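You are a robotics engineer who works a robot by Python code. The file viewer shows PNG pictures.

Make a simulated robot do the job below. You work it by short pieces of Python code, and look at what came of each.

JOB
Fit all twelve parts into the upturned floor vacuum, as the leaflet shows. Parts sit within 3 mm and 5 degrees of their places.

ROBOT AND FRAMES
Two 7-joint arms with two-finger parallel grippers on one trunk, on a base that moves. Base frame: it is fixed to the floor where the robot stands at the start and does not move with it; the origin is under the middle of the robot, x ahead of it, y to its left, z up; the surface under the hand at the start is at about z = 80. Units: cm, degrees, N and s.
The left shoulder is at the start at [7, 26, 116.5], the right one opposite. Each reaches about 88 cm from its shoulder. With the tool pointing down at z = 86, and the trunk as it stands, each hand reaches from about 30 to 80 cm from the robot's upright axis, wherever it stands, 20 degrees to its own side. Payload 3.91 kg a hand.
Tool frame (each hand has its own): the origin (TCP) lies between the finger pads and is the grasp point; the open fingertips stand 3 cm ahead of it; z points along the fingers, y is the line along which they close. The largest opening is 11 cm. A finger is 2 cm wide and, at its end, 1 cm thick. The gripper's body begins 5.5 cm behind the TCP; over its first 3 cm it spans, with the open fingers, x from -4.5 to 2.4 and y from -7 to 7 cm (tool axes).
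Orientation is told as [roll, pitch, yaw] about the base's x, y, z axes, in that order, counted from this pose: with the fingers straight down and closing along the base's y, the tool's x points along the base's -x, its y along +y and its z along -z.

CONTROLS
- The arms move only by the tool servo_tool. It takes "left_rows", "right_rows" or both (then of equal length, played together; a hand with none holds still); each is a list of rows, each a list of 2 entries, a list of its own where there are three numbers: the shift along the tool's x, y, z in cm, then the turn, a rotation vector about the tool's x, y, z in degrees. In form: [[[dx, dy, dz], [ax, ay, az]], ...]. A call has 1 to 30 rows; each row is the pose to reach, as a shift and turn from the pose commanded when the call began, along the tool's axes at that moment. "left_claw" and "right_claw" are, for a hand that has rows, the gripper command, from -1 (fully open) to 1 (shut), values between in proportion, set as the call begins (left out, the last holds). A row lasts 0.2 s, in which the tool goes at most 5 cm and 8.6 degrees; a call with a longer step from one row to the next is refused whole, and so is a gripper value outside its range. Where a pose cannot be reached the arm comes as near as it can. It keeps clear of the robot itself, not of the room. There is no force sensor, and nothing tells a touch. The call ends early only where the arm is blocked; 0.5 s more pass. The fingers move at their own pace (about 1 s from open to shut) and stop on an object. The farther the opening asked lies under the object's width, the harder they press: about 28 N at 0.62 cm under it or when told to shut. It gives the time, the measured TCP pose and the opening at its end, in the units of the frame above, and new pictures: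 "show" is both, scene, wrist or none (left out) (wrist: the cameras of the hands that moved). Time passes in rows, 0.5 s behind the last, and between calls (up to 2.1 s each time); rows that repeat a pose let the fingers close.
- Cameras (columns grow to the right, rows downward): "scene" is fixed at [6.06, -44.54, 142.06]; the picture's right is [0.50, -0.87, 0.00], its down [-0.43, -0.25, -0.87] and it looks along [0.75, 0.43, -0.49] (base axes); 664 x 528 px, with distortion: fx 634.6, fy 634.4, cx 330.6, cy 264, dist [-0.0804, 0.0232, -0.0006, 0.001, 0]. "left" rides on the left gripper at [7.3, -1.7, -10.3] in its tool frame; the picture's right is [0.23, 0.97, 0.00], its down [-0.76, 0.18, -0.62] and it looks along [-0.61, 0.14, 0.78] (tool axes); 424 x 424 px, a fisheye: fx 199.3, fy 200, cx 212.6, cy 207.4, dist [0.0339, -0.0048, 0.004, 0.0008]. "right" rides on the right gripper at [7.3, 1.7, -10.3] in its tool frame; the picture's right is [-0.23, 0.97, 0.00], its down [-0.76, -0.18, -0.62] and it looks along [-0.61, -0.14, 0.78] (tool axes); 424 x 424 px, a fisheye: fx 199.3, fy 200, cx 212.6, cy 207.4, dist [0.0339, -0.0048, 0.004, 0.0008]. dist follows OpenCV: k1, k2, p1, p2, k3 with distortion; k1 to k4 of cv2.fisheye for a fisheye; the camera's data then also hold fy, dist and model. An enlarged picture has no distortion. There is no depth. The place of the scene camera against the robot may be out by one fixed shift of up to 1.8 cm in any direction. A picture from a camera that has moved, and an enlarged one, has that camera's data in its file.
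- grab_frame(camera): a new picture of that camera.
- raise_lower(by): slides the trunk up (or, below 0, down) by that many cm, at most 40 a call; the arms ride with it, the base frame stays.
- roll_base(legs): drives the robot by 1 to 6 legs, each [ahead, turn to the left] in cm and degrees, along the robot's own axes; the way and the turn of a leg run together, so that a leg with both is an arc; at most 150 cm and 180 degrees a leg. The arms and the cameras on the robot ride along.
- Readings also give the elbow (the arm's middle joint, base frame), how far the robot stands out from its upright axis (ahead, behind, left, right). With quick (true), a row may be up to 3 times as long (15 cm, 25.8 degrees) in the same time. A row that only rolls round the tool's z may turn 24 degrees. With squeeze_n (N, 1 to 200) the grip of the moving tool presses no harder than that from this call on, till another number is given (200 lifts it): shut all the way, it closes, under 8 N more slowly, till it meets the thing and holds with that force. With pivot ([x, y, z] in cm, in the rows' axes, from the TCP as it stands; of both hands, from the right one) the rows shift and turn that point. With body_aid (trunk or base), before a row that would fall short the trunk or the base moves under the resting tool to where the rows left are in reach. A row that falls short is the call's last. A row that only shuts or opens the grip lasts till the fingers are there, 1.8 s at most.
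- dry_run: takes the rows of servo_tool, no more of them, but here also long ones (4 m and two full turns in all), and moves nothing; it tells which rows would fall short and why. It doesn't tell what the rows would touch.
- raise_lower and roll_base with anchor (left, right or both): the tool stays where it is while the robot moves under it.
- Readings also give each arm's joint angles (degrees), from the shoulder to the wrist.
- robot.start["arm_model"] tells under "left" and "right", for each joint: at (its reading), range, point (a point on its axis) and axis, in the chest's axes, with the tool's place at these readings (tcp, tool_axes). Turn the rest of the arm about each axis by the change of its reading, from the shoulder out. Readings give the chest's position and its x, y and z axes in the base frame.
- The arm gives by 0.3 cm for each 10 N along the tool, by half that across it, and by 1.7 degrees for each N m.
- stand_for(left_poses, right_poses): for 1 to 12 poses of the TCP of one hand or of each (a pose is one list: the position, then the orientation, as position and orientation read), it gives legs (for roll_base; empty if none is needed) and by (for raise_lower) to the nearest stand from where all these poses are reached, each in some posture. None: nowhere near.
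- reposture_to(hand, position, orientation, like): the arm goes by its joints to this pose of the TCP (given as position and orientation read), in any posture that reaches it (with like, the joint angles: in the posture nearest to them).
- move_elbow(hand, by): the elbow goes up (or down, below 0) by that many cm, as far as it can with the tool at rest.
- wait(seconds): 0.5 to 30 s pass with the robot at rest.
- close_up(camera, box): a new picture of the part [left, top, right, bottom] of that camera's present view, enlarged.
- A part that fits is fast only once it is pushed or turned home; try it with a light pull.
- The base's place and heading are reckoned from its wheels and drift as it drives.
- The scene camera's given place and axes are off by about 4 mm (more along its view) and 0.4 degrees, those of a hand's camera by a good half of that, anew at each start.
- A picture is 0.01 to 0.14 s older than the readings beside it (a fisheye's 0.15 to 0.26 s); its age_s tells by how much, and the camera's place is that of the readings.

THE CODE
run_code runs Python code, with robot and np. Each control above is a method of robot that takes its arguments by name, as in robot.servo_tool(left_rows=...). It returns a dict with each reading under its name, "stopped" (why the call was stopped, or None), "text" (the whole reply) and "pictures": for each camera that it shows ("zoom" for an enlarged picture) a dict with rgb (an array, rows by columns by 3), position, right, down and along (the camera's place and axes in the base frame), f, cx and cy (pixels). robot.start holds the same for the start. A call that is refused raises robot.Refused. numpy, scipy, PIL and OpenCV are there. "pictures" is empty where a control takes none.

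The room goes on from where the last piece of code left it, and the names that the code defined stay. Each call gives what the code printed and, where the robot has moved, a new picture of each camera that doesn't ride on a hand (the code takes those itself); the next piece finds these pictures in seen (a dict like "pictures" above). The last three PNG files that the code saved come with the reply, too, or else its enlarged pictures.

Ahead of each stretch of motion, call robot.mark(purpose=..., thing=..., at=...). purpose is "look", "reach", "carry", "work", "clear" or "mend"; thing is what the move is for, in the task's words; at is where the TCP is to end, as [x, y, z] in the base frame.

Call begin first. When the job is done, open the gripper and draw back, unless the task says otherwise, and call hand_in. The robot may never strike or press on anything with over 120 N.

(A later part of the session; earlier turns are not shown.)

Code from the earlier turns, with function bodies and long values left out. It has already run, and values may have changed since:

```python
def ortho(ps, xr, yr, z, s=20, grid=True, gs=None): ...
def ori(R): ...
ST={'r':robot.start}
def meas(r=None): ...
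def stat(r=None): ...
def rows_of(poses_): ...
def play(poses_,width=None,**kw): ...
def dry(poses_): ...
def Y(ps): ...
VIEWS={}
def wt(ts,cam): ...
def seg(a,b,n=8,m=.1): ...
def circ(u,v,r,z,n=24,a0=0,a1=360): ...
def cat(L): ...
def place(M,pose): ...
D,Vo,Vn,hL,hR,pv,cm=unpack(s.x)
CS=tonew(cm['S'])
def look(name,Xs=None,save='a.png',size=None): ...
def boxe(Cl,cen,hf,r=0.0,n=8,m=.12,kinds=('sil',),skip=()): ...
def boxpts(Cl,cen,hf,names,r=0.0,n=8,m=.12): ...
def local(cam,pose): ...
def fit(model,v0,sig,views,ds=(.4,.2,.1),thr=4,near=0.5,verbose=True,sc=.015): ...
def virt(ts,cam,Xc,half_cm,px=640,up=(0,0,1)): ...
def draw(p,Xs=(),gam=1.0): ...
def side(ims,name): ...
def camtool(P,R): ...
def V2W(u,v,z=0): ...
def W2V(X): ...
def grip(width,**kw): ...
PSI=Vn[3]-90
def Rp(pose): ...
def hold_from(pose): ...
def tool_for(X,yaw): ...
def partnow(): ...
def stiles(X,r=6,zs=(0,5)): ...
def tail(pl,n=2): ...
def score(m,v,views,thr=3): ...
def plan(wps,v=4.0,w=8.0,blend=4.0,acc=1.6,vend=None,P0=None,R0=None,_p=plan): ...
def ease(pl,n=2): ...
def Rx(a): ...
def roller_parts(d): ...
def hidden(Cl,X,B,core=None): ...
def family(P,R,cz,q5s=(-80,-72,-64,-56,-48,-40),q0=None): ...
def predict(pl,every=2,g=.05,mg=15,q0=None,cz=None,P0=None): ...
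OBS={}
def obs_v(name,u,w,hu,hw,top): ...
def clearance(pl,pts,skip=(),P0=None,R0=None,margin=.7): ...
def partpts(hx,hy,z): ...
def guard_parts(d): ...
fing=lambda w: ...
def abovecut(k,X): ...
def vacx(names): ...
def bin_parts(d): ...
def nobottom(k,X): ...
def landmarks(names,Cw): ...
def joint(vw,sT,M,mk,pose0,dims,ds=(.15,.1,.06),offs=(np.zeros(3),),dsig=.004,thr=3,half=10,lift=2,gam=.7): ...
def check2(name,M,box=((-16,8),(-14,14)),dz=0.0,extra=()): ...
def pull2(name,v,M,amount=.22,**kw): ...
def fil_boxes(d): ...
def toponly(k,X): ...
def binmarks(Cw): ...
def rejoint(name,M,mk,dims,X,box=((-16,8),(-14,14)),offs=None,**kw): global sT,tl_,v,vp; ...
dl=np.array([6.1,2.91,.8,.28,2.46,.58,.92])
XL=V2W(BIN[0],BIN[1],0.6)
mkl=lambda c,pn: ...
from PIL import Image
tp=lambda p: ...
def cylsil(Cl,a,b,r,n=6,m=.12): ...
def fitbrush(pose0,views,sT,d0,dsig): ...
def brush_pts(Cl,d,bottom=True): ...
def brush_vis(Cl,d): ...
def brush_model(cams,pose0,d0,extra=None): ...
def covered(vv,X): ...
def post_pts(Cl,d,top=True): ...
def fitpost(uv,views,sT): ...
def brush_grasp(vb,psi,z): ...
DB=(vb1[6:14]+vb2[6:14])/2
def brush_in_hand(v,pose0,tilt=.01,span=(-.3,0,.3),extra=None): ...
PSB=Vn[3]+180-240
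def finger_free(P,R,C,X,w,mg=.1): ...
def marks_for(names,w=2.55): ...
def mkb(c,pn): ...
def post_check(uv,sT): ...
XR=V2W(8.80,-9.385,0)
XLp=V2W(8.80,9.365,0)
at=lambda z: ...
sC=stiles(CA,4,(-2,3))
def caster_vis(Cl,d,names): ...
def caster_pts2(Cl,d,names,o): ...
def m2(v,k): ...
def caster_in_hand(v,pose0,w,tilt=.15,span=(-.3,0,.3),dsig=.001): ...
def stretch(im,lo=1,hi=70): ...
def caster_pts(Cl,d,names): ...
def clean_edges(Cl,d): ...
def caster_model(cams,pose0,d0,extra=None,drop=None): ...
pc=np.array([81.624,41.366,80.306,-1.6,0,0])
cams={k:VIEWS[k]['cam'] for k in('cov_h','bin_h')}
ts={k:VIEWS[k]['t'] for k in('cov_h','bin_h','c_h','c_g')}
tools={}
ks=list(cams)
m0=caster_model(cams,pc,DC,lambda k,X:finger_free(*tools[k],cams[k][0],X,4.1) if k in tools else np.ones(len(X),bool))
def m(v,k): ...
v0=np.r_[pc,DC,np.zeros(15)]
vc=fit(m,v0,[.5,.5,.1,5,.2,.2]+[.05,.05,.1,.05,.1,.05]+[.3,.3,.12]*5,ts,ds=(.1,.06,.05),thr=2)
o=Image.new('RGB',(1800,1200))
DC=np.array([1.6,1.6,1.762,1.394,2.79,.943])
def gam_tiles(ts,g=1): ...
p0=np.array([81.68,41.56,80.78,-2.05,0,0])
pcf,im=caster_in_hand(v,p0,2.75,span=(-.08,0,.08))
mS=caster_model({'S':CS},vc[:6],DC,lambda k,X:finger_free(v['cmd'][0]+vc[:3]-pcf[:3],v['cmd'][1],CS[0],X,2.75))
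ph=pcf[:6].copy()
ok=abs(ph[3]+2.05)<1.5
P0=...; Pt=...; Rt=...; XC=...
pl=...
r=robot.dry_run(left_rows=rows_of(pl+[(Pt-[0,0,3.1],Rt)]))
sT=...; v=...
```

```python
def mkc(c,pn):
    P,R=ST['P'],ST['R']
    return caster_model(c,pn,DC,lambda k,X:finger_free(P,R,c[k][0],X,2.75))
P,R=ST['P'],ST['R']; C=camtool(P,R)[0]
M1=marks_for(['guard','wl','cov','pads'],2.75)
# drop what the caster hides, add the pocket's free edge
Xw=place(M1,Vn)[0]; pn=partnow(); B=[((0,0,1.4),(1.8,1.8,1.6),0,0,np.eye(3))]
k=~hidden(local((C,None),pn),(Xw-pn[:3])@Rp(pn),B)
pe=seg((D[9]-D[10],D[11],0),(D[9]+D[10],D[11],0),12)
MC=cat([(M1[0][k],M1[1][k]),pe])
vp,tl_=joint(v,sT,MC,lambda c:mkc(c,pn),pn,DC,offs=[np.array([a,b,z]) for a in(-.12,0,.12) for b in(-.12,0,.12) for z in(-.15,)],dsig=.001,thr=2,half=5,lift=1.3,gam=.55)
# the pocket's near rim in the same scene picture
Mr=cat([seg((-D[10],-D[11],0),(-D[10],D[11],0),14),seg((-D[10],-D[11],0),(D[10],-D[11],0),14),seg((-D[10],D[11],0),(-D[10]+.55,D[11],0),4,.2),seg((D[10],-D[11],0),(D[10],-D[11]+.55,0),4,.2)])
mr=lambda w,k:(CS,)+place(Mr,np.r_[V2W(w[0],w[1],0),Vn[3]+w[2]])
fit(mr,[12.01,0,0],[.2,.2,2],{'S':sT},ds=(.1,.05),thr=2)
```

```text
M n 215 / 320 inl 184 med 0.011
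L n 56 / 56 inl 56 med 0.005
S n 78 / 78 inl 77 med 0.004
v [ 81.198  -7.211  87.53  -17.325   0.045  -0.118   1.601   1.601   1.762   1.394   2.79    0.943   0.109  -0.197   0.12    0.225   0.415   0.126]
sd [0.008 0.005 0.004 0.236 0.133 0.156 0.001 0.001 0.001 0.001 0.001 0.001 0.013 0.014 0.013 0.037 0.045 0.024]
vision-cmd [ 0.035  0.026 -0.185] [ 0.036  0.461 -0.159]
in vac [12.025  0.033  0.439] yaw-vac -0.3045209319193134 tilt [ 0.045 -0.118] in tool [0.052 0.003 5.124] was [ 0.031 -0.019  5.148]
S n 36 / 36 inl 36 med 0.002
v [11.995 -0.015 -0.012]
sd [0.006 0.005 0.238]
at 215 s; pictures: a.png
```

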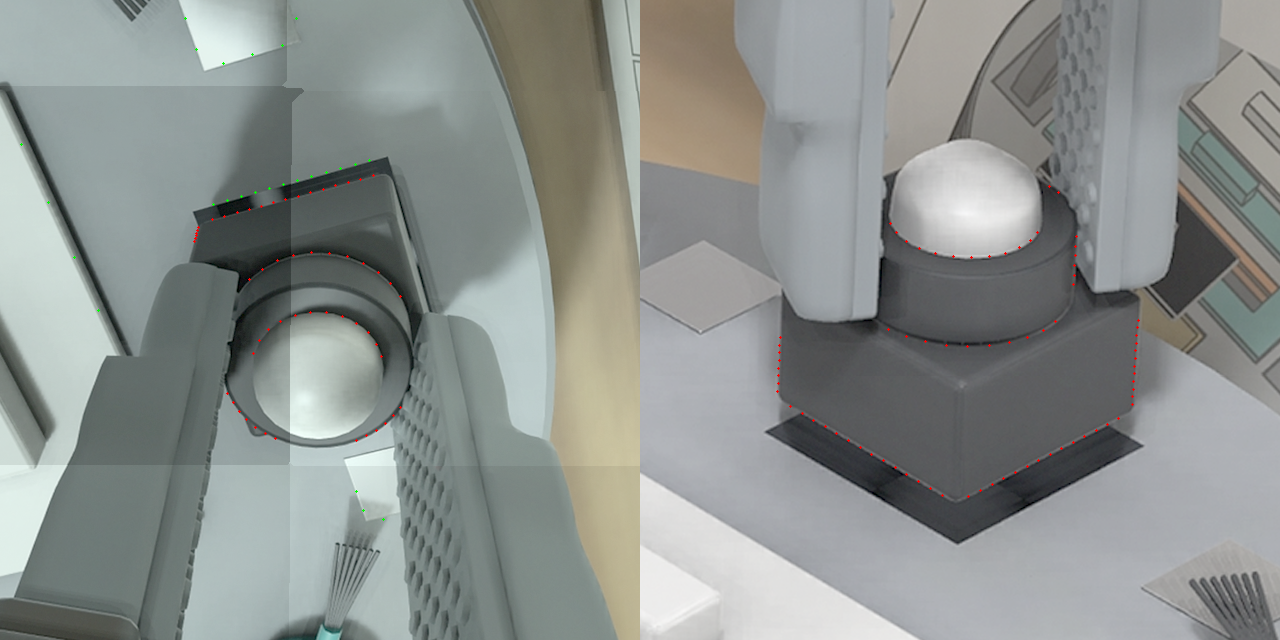

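```python
ST['P'],ST['R']=tl_; vq=vp.copy(); vq[4:]=0; hold_from(vq)
XC=V2W(12.003,-.007,0)
R=tool_for(XC,Vn[3])[1]; at=lambda z: np.r_[XC[:2],Vn[2]+z]-R@ST['hp']
robot.mark(purpose='work',thing='caster',at=[float(x) for x in at(-1.8)])
lag0=ST['r']['left_position'][2]-ST['P'][2]
play(plan([(at(.25),R,.3),(at(-.6),None,.4)],blend=.05)); stat()
lag=ST['r']['left_position'][2]-ST['P'][2]-lag0; print('lag',lag)
if lag<.3:
    play(tail(plan([(at(-1.45),None,.7),(at(-2.45),None,.4)],blend=.05))); stat()
def mkc2(c,pn):
    P,R=ST['P'],ST['R']
    return caster_model(c,pn,DC,lambda k,X:finger_free(P,R,c[k][0],X,2.75)&(X[:,2]>pn[2]+1.9),drop=lambda k,n:n!='+x+z' and '+z' not in n)
MC2=cat([(M1[0][k],M1[1][k])])
v=check2('c_in',MC2,box=((-6,16),(-12,14)))
sT=stiles(XC,4,(-2,5))
side([draw(virt(v['t'],v['cam'],XC,5,800),[],.6),draw(virt(sT,CS,XC+[0,0,.5],4,800),[],.6)],'a.png')
```

```text
t 216.3 pos [81.36, -7.29, 91.7] ori [0.0, -0.4, -136.4] w 2.64 stopped None
   q [91.3, 35.2, -111.8, 77.9, -69.1, 5.5, 70.2] elbow [87.14, 14.25, 125.89] chest [32.14, 39.22, 126.67] base [32.06, 38.99, -73.1]
   meas-cmd [ 0.194 -0.01   0.085] [-0.309 -0.171  0.139]
lag 0.10932692878134276
t 217.6 pos [81.36, -7.2, 90.39] ori [0.1, -0.4, -136.4] w 2.65 stopped None
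   q [89.7, 34.7, -111.9, 76.2, -68.0, 5.1, 69.3] elbow [86.78, 14.33, 125.12] chest [31.98, 39.29, 126.67] base [32.06, 38.99, -73.1]
   meas-cmd [0.194 0.08  0.625] [-0.382 -0.24   0.14 ]
inliers 113 of 308 vision-cmd [-0.099 -0.044  0.562] [ 0.265  0.016 -0.146]
part by hand [11.913 -0.055 -1.888] cmd [12.003 -0.007 -2.45 ]
at 218 s; pictures: scene, a.png
```

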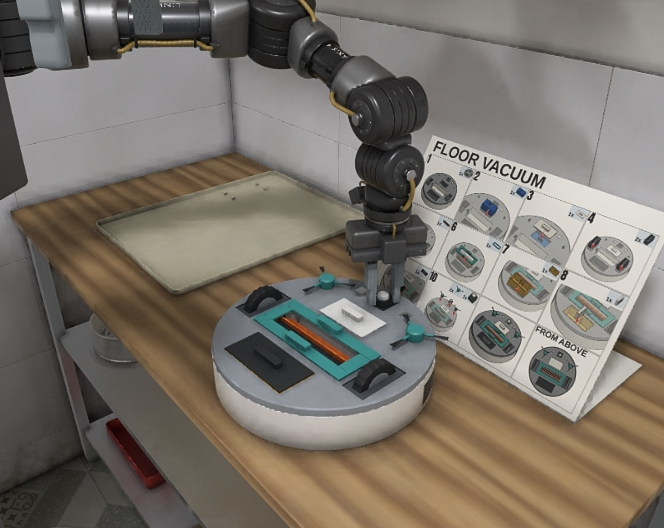

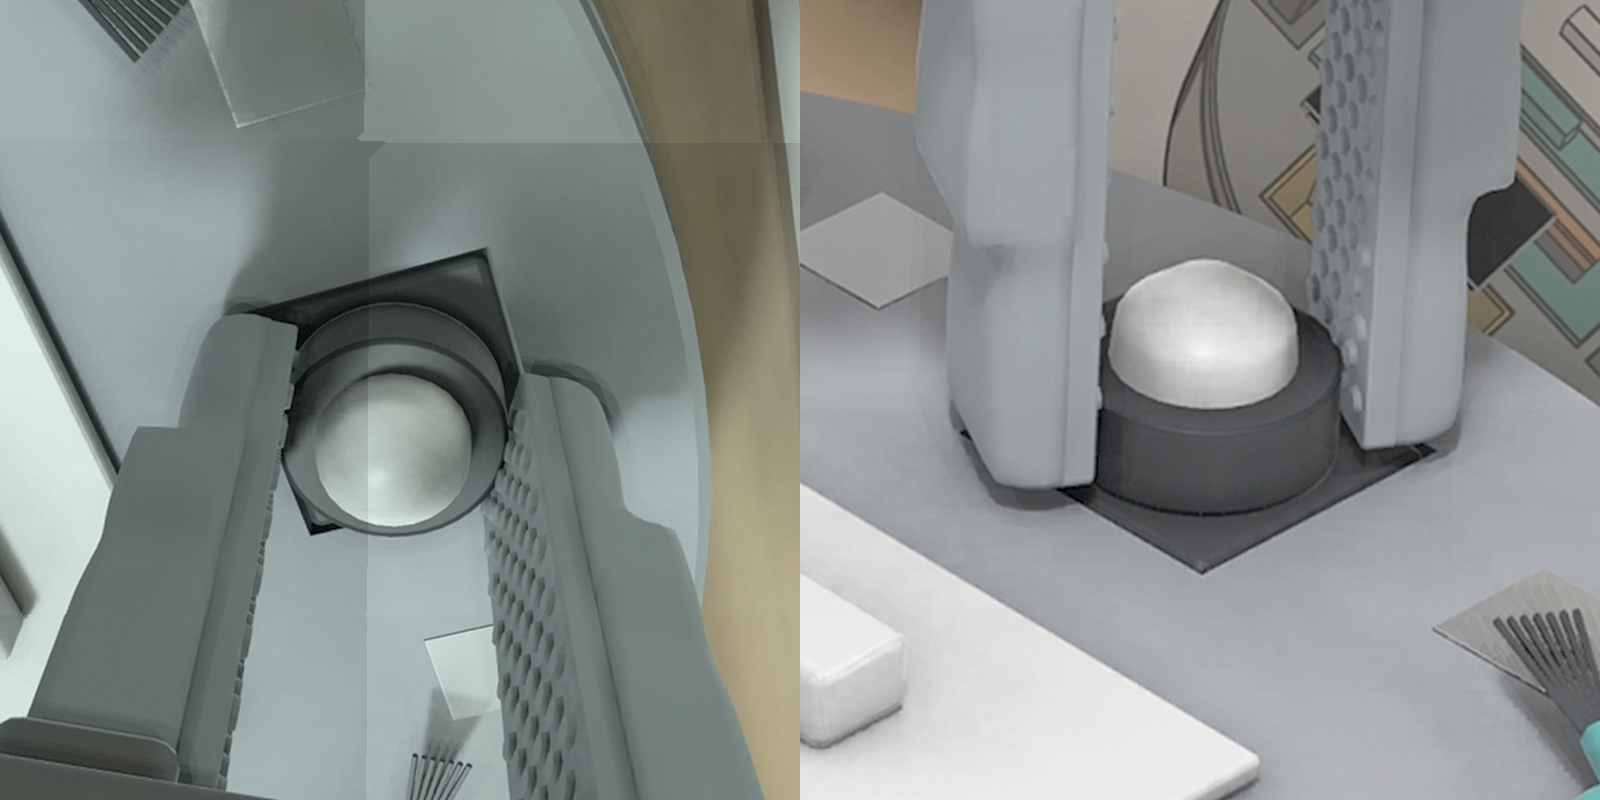

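```python
def caster_z(sT):
    pn=np.r_[XC[:2],Vn[2]-1.8,Vn[3],0,0]; P,R=ST['P'],ST['R']
    mS=caster_model({'S':CS},pn,DC,lambda k,X:finger_free(np.r_[P[:2],Vn[2]+3.35],R,CS[0],X,2.75),drop=lambda k,n:True) if False else None
    Cl=local(CS,pn); az=np.degrees(np.arctan2(Cl[1],Cl[0]))
    M=cat(circ(0,0,DC[5],DC[4],16,az-70,az+70)+circ(0,0,DC[3]-.01,DC[2]+.02,12,az-45,az+45))
    m=lambda w,k:(CS,)+place(M,np.r_[V2W(w[0],w[1],w[2]),Vn[3]])
    w=fit(m,[12.0,0,-1.8],[.02,.02,.5],{'S':sT},ds=(.25,.1,.05),thr=2,verbose=False); print('caster by scene',w); return w
caster_z(sT)
give=.62
play(tail(plan([(ST['P']+[0,0,give+.24],None)],v=.6))); stat()
sT=stiles(XC,4,(-2,5)); caster_z(sT)
v2=check2('c_pull',MC2,box=((-6,16),(-12,14)))
side([draw(virt(v2['t'],v2['cam'],XC,5,800),[],.6),draw(virt(sT,CS,XC+[0,0,.5],4,800),[],.6)],'a.png')
```

```text
caster by scene [12.01  -0.009 -1.778]
t 218.5 pos [81.35, -7.19, 90.4] ori [0.1, -0.4, -136.4] w 2.63 stopped None
   q [89.9, 35.0, -111.7, 77.1, -68.2, 4.7, 69.8] elbow [86.94, 14.25, 125.38] chest [32.16, 39.0, 126.59] base [32.06, 38.98, -73.1]
   meas-cmd [ 0.184  0.09  -0.225] [-0.382 -0.24   0.14 ]
caster by scene [12.004 -0.002 -1.771]
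inliers 126 of 308 vision-cmd [-0.099 -0.036 -0.276] [ 0.26  -0.018 -0.154]
part by hand [11.914 -0.048 -1.866] cmd [12.003 -0.007 -1.59 ]
at 219 s; pictures: scene, a.png
```

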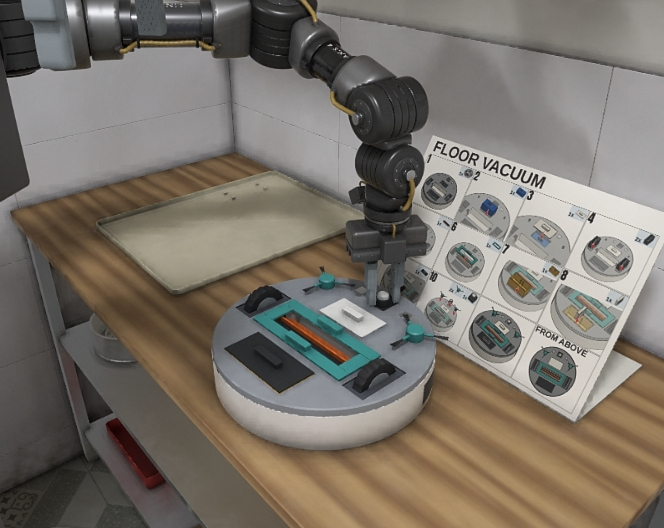

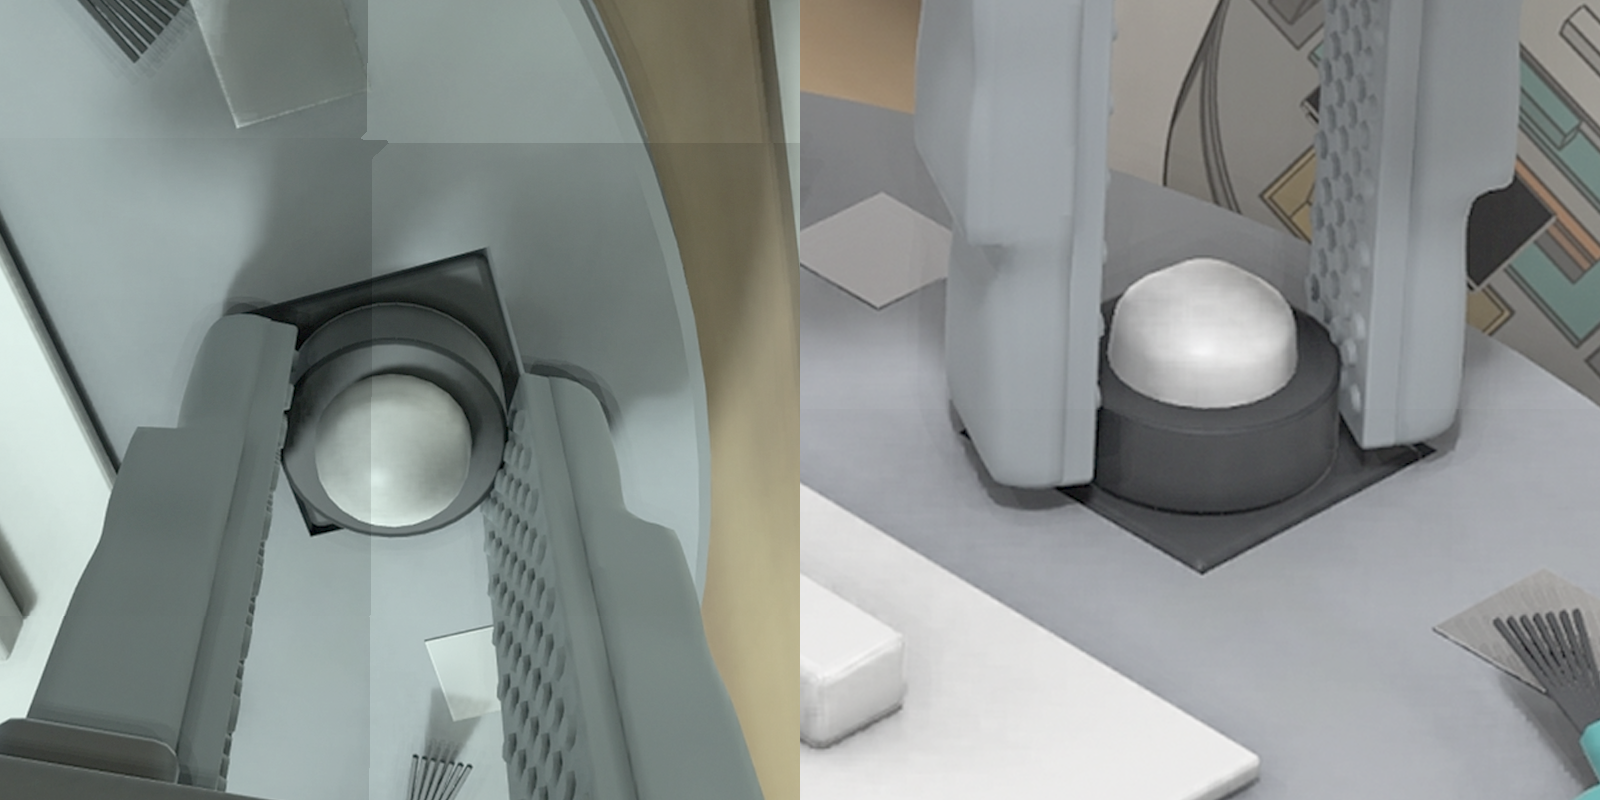

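```python
OBS['caster']=('cyl',XC[:2],0,1.4,0,Vn[2]+2.2)
P0=ST['P'].copy(); Pe=np.array([96,19,95.])
pl=plan([(P0+[0,0,2.2],None,1.2),(P0+[0,0,4.0],None,1.8),(np.array([88,5,95.]),Y(-135)),(Pe,Y(-130))],blend=3)
predict(pl,2); clearance(pl[3:],fing(11),P0=pl[2][0],R0=pl[2][1]); print([p[0].round(1) for p in pl[:5]])
r=robot.dry_run(left_rows=rows_of(pl)); print(r['text'])
if 'every row is in reach' in r['text']:
    robot.mark(purpose='clear',thing='caster',at=[float(x) for x in Pe])
    grip(4.6)
    play(tail(pl,1),width=7); stat()
    sV=stiles(Vn[:3],18,(-7,4))
    draw(virt(sV,CS,Vn[:3],19,1400),[],.85).save('a.png')
    ortho(wt(sV,CS),(Vn[0]-20,Vn[0]+20),(Vn[1]-20,Vn[1]+20),Vn[2]+.3,s=25,grid=False).rotate(-Vn[3]*-1).save('b.png')
```

```text
0 [81. -7. 92.] [  91.   35. -111.   78.  -69.    6.   70.] elb ex 78.0 z 126.0 clr 14.2 e 0.00
2 [81. -7. 95.] [  94.   36. -111.   80.  -72.    7.   71.] elb ex 78.3 z 127.9 clr 12.5 e 0.00
4 [85. -1. 95.] [  96.   47. -112.   92.  -72.    4.   72.] elb ex 80.4 z 128.5 clr 10.8 e 0.01
6 [89.  6. 95.] [  99.   58. -114.  101.  -72.    1.   71.] elb ex 81.3 z 128.7 clr 10.2 e 0.02
8 [92. 13. 95.] [ 101.   70. -117.  106.  -74.   -1.   66.] elb ex 80.6 z 128.4 clr 10.8 e 0.02
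10 [96. 18. 95.] [ 104.   79. -118.  107.  -75.   -2.   60.] elb ex 79.1 z 127.7 clr 12.2 e 0.01
11 [96. 19. 95.] [ 105.   80. -119.  107.  -76.   -2.   59.] elb ex 78.8 z 127.5 clr 12.5 e 0.00
clear {'vac': 4.0, 'postL': 3.3, 'hubL': 2.8, 'armL': 3.1}
[array([81.2, -7.3, 91.5]), array([81.2, -7.3, 92.8]), array([81.3, -7. , 94.5]), array([82.9, -4.2, 94.7]), array([84.8, -0.8, 94.8])]
every row is in reach
t 222.2 pos [96.1, 18.87, 95.01] ori [0.1, -0.1, -130.1] w 7.05 stopped None
   q [99.9, 80.4, -112.5, 106.6, -77.2, -2.1, 58.8] elbow [96.86, 41.83, 127.0] chest [32.04, 39.06, 126.5] base [32.06, 38.98, -73.1]
   meas-cmd [ 0.1  -0.13  0.01] [-0.141 -0.012 -0.1  ]
at 222 s; pictures: scene, a.png, b.png
```

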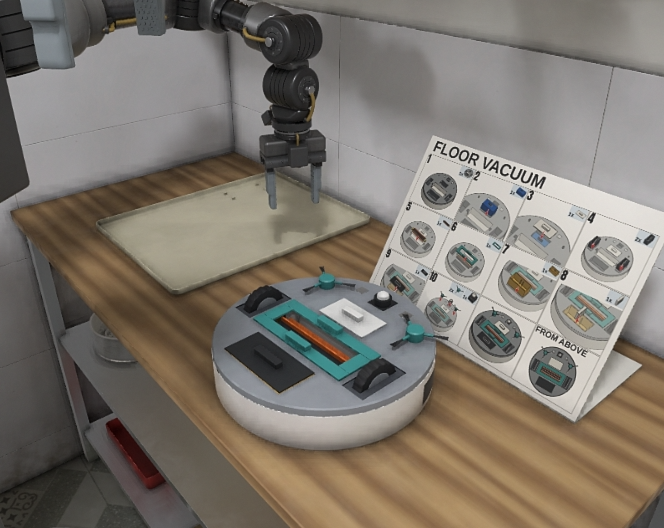

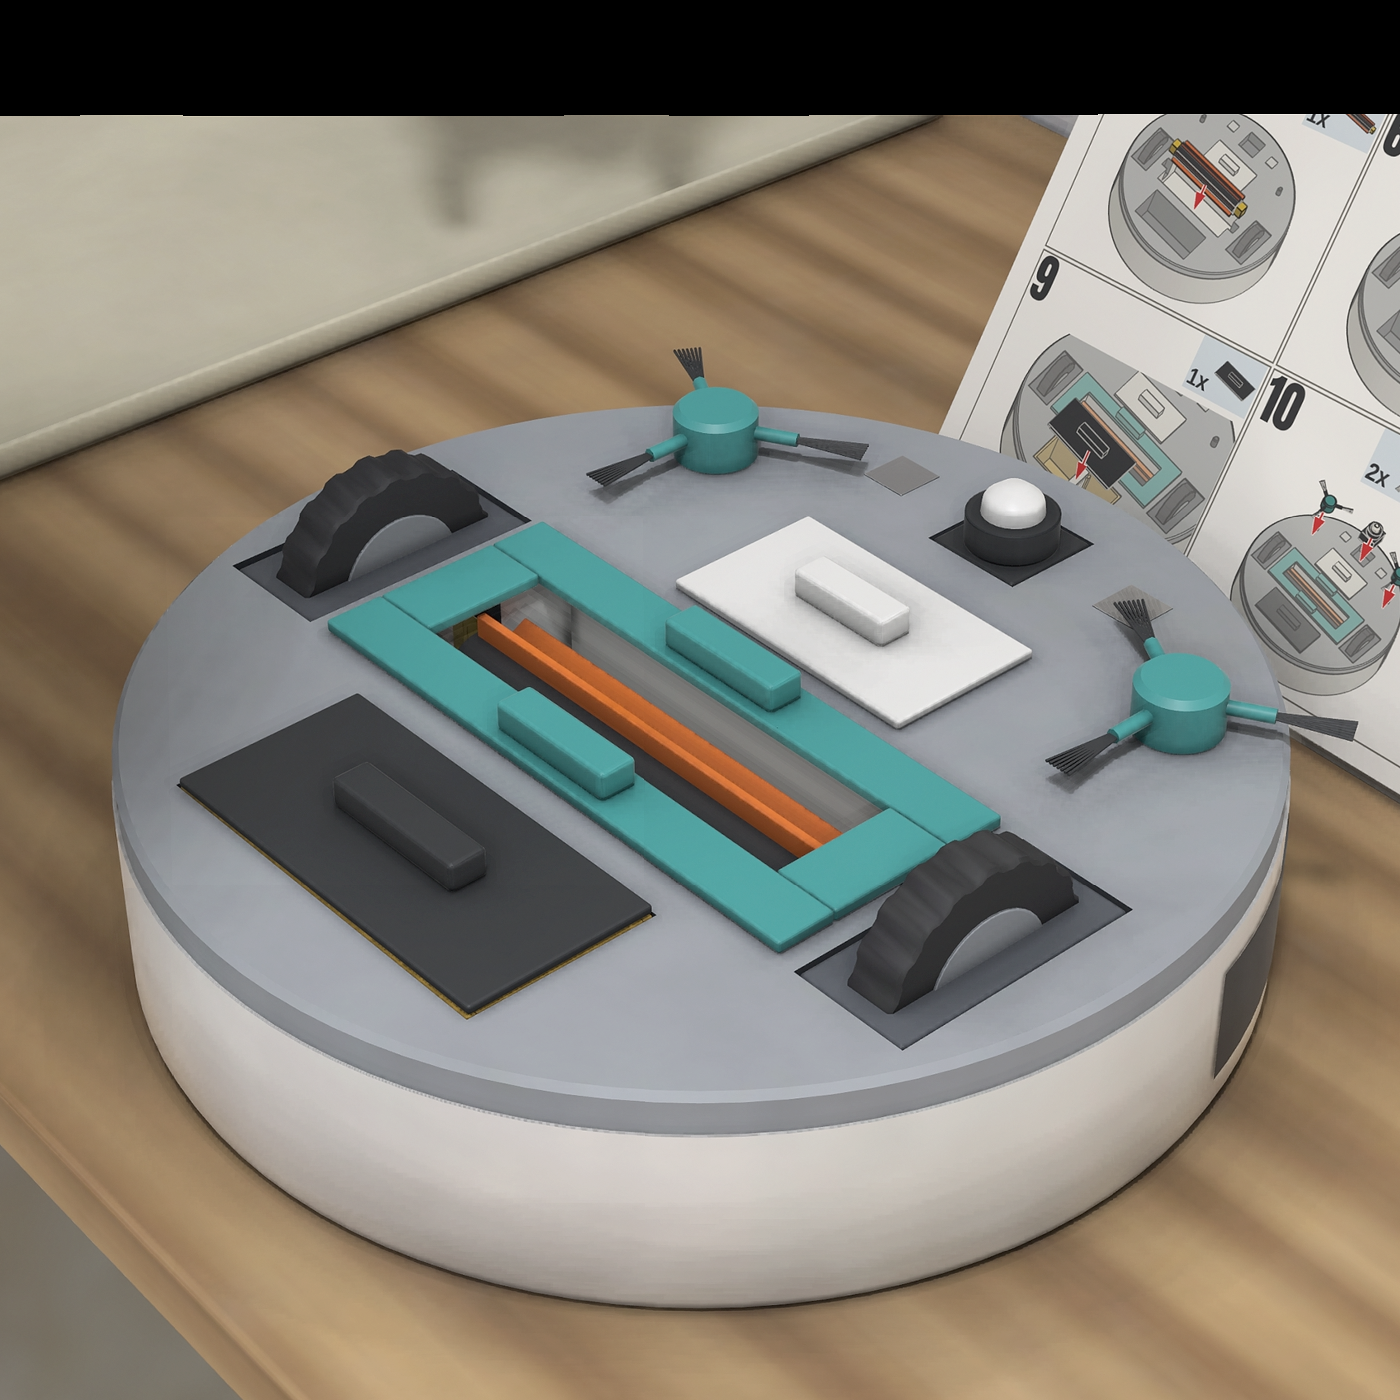

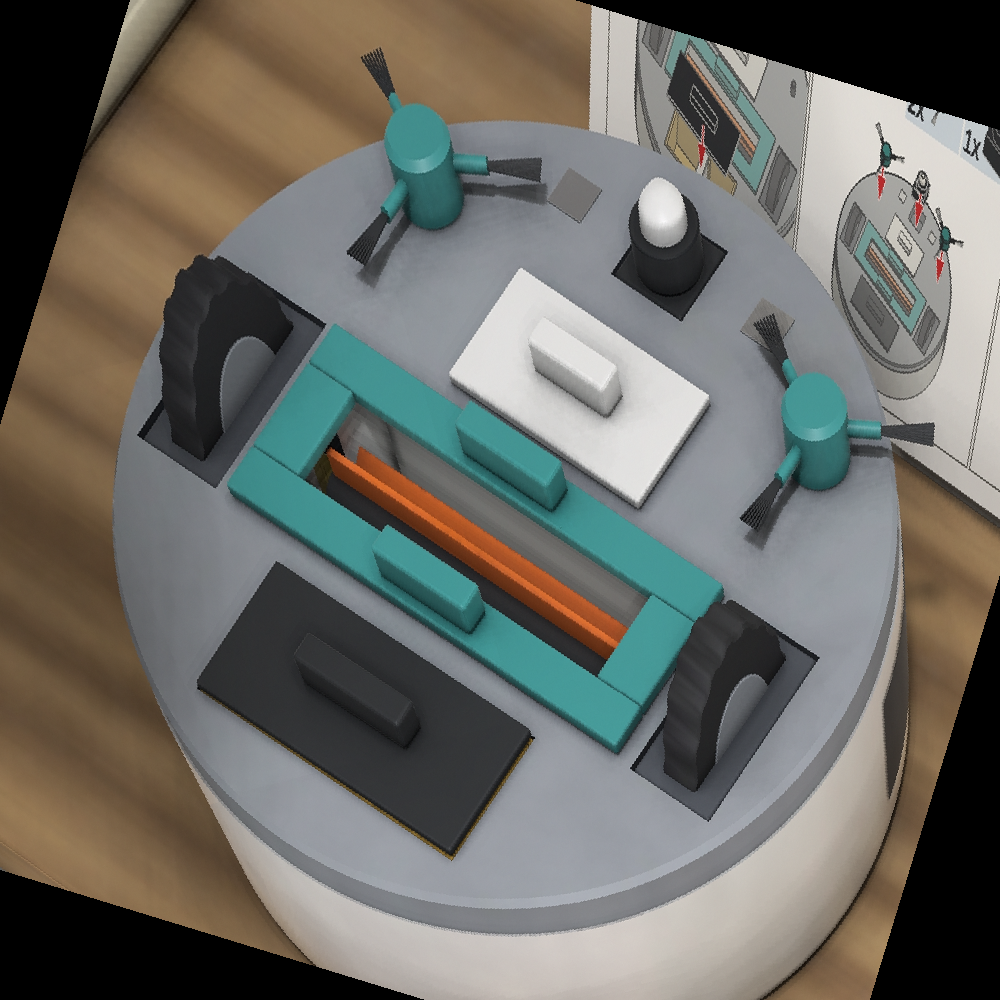

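```python
ims=[]
for X in (XLp,XR):
    p0=np.r_[X[:2],Vn[2],PSB,0,0]; m=brush_model({'S':CS},p0,DB); T_=stiles(X,5,(-1,3))
    w=fit(m,np.r_[p0,DB],[.3,.3,.03,5,1,1]+[.001]*8,{'S':T_},ds=(.15,.08,.05),thr=2,verbose=False)
    print('brush',W2V(w[:3]),'yaw err',w[3]-PSB,'tilt',w[4:6],score(m,w,{'S':T_},2)); ims.append(draw(virt(T_,CS,X+[0,0,1],5,450),[m(w,'S')[1]],.8))
T_=stiles(XC,4,(-2,4)); caster_z(T_); ims.append(draw(virt(T_,CS,XC+[0,0,.5],4,450),[],.7))
p0=np.r_[XL[:2],Vn[2]-.55,PSI,0,0]; T_=stiles(XL,7,(-2,3)); m=mkl({'S':CS,'L':CS},p0)
w=fit(m,np.r_[p0,dl],[.3,.3,.03,3,.5,.5]+[.001]*7,{'S':T_},ds=(.12,.06),thr=2,verbose=False)
print('lid',W2V(w[:3]),w[3]-PSI,w[4:6]); ims.append(draw(virt(T_,CS,XL,8,450),[m(w,'S')[1]],.7))
side(ims,'a.png'); print(ST['r']['right_grip_width'],ST['r']['right_position'])
```

```text
brush [8.817 9.376 0.008] yaw err -0.31357066585295 tilt [0.122 0.059] 54
brush [ 8.803 -9.384  0.015] yaw err -0.1055936074355941 tilt [-0.125  0.015] 61
caster by scene [12.     0.001 -1.78 ]
lid [-9.84  -0.012 -0.543] 0.46577205739288274 [-0.019  0.227]
11.02 [37.62, -6.21, 134.94]
at 222 s; pictures: a.png
```

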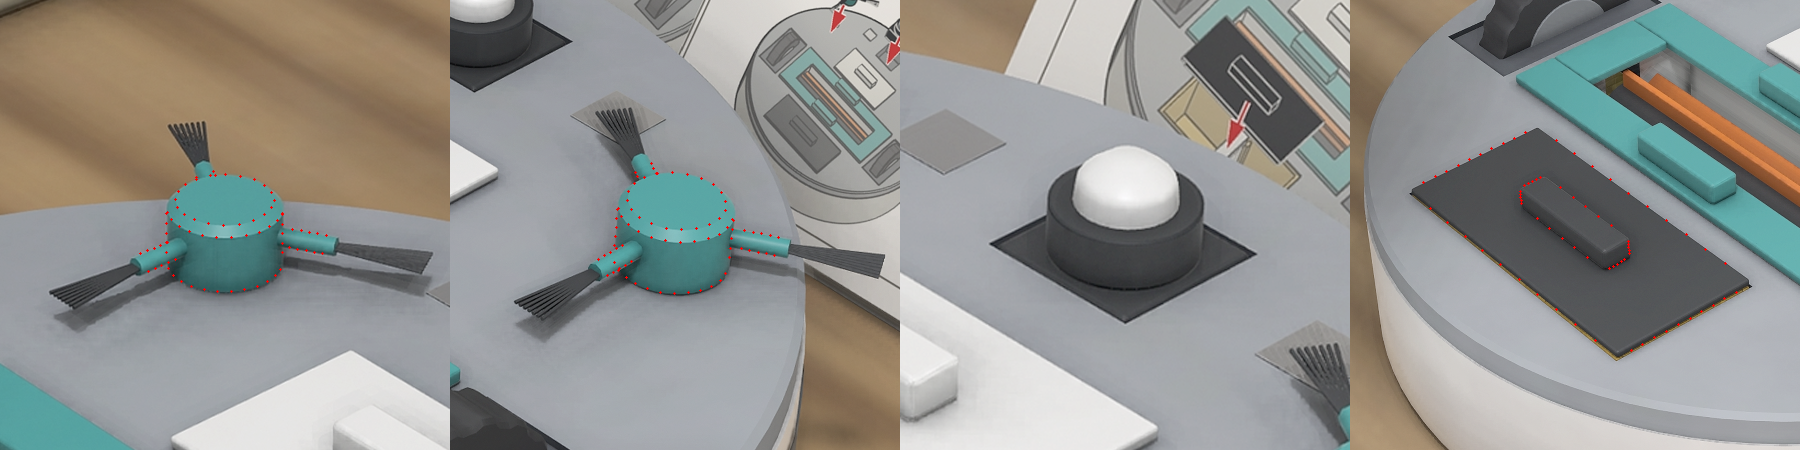

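Request:
hand_in()

```text
Handed in.
```

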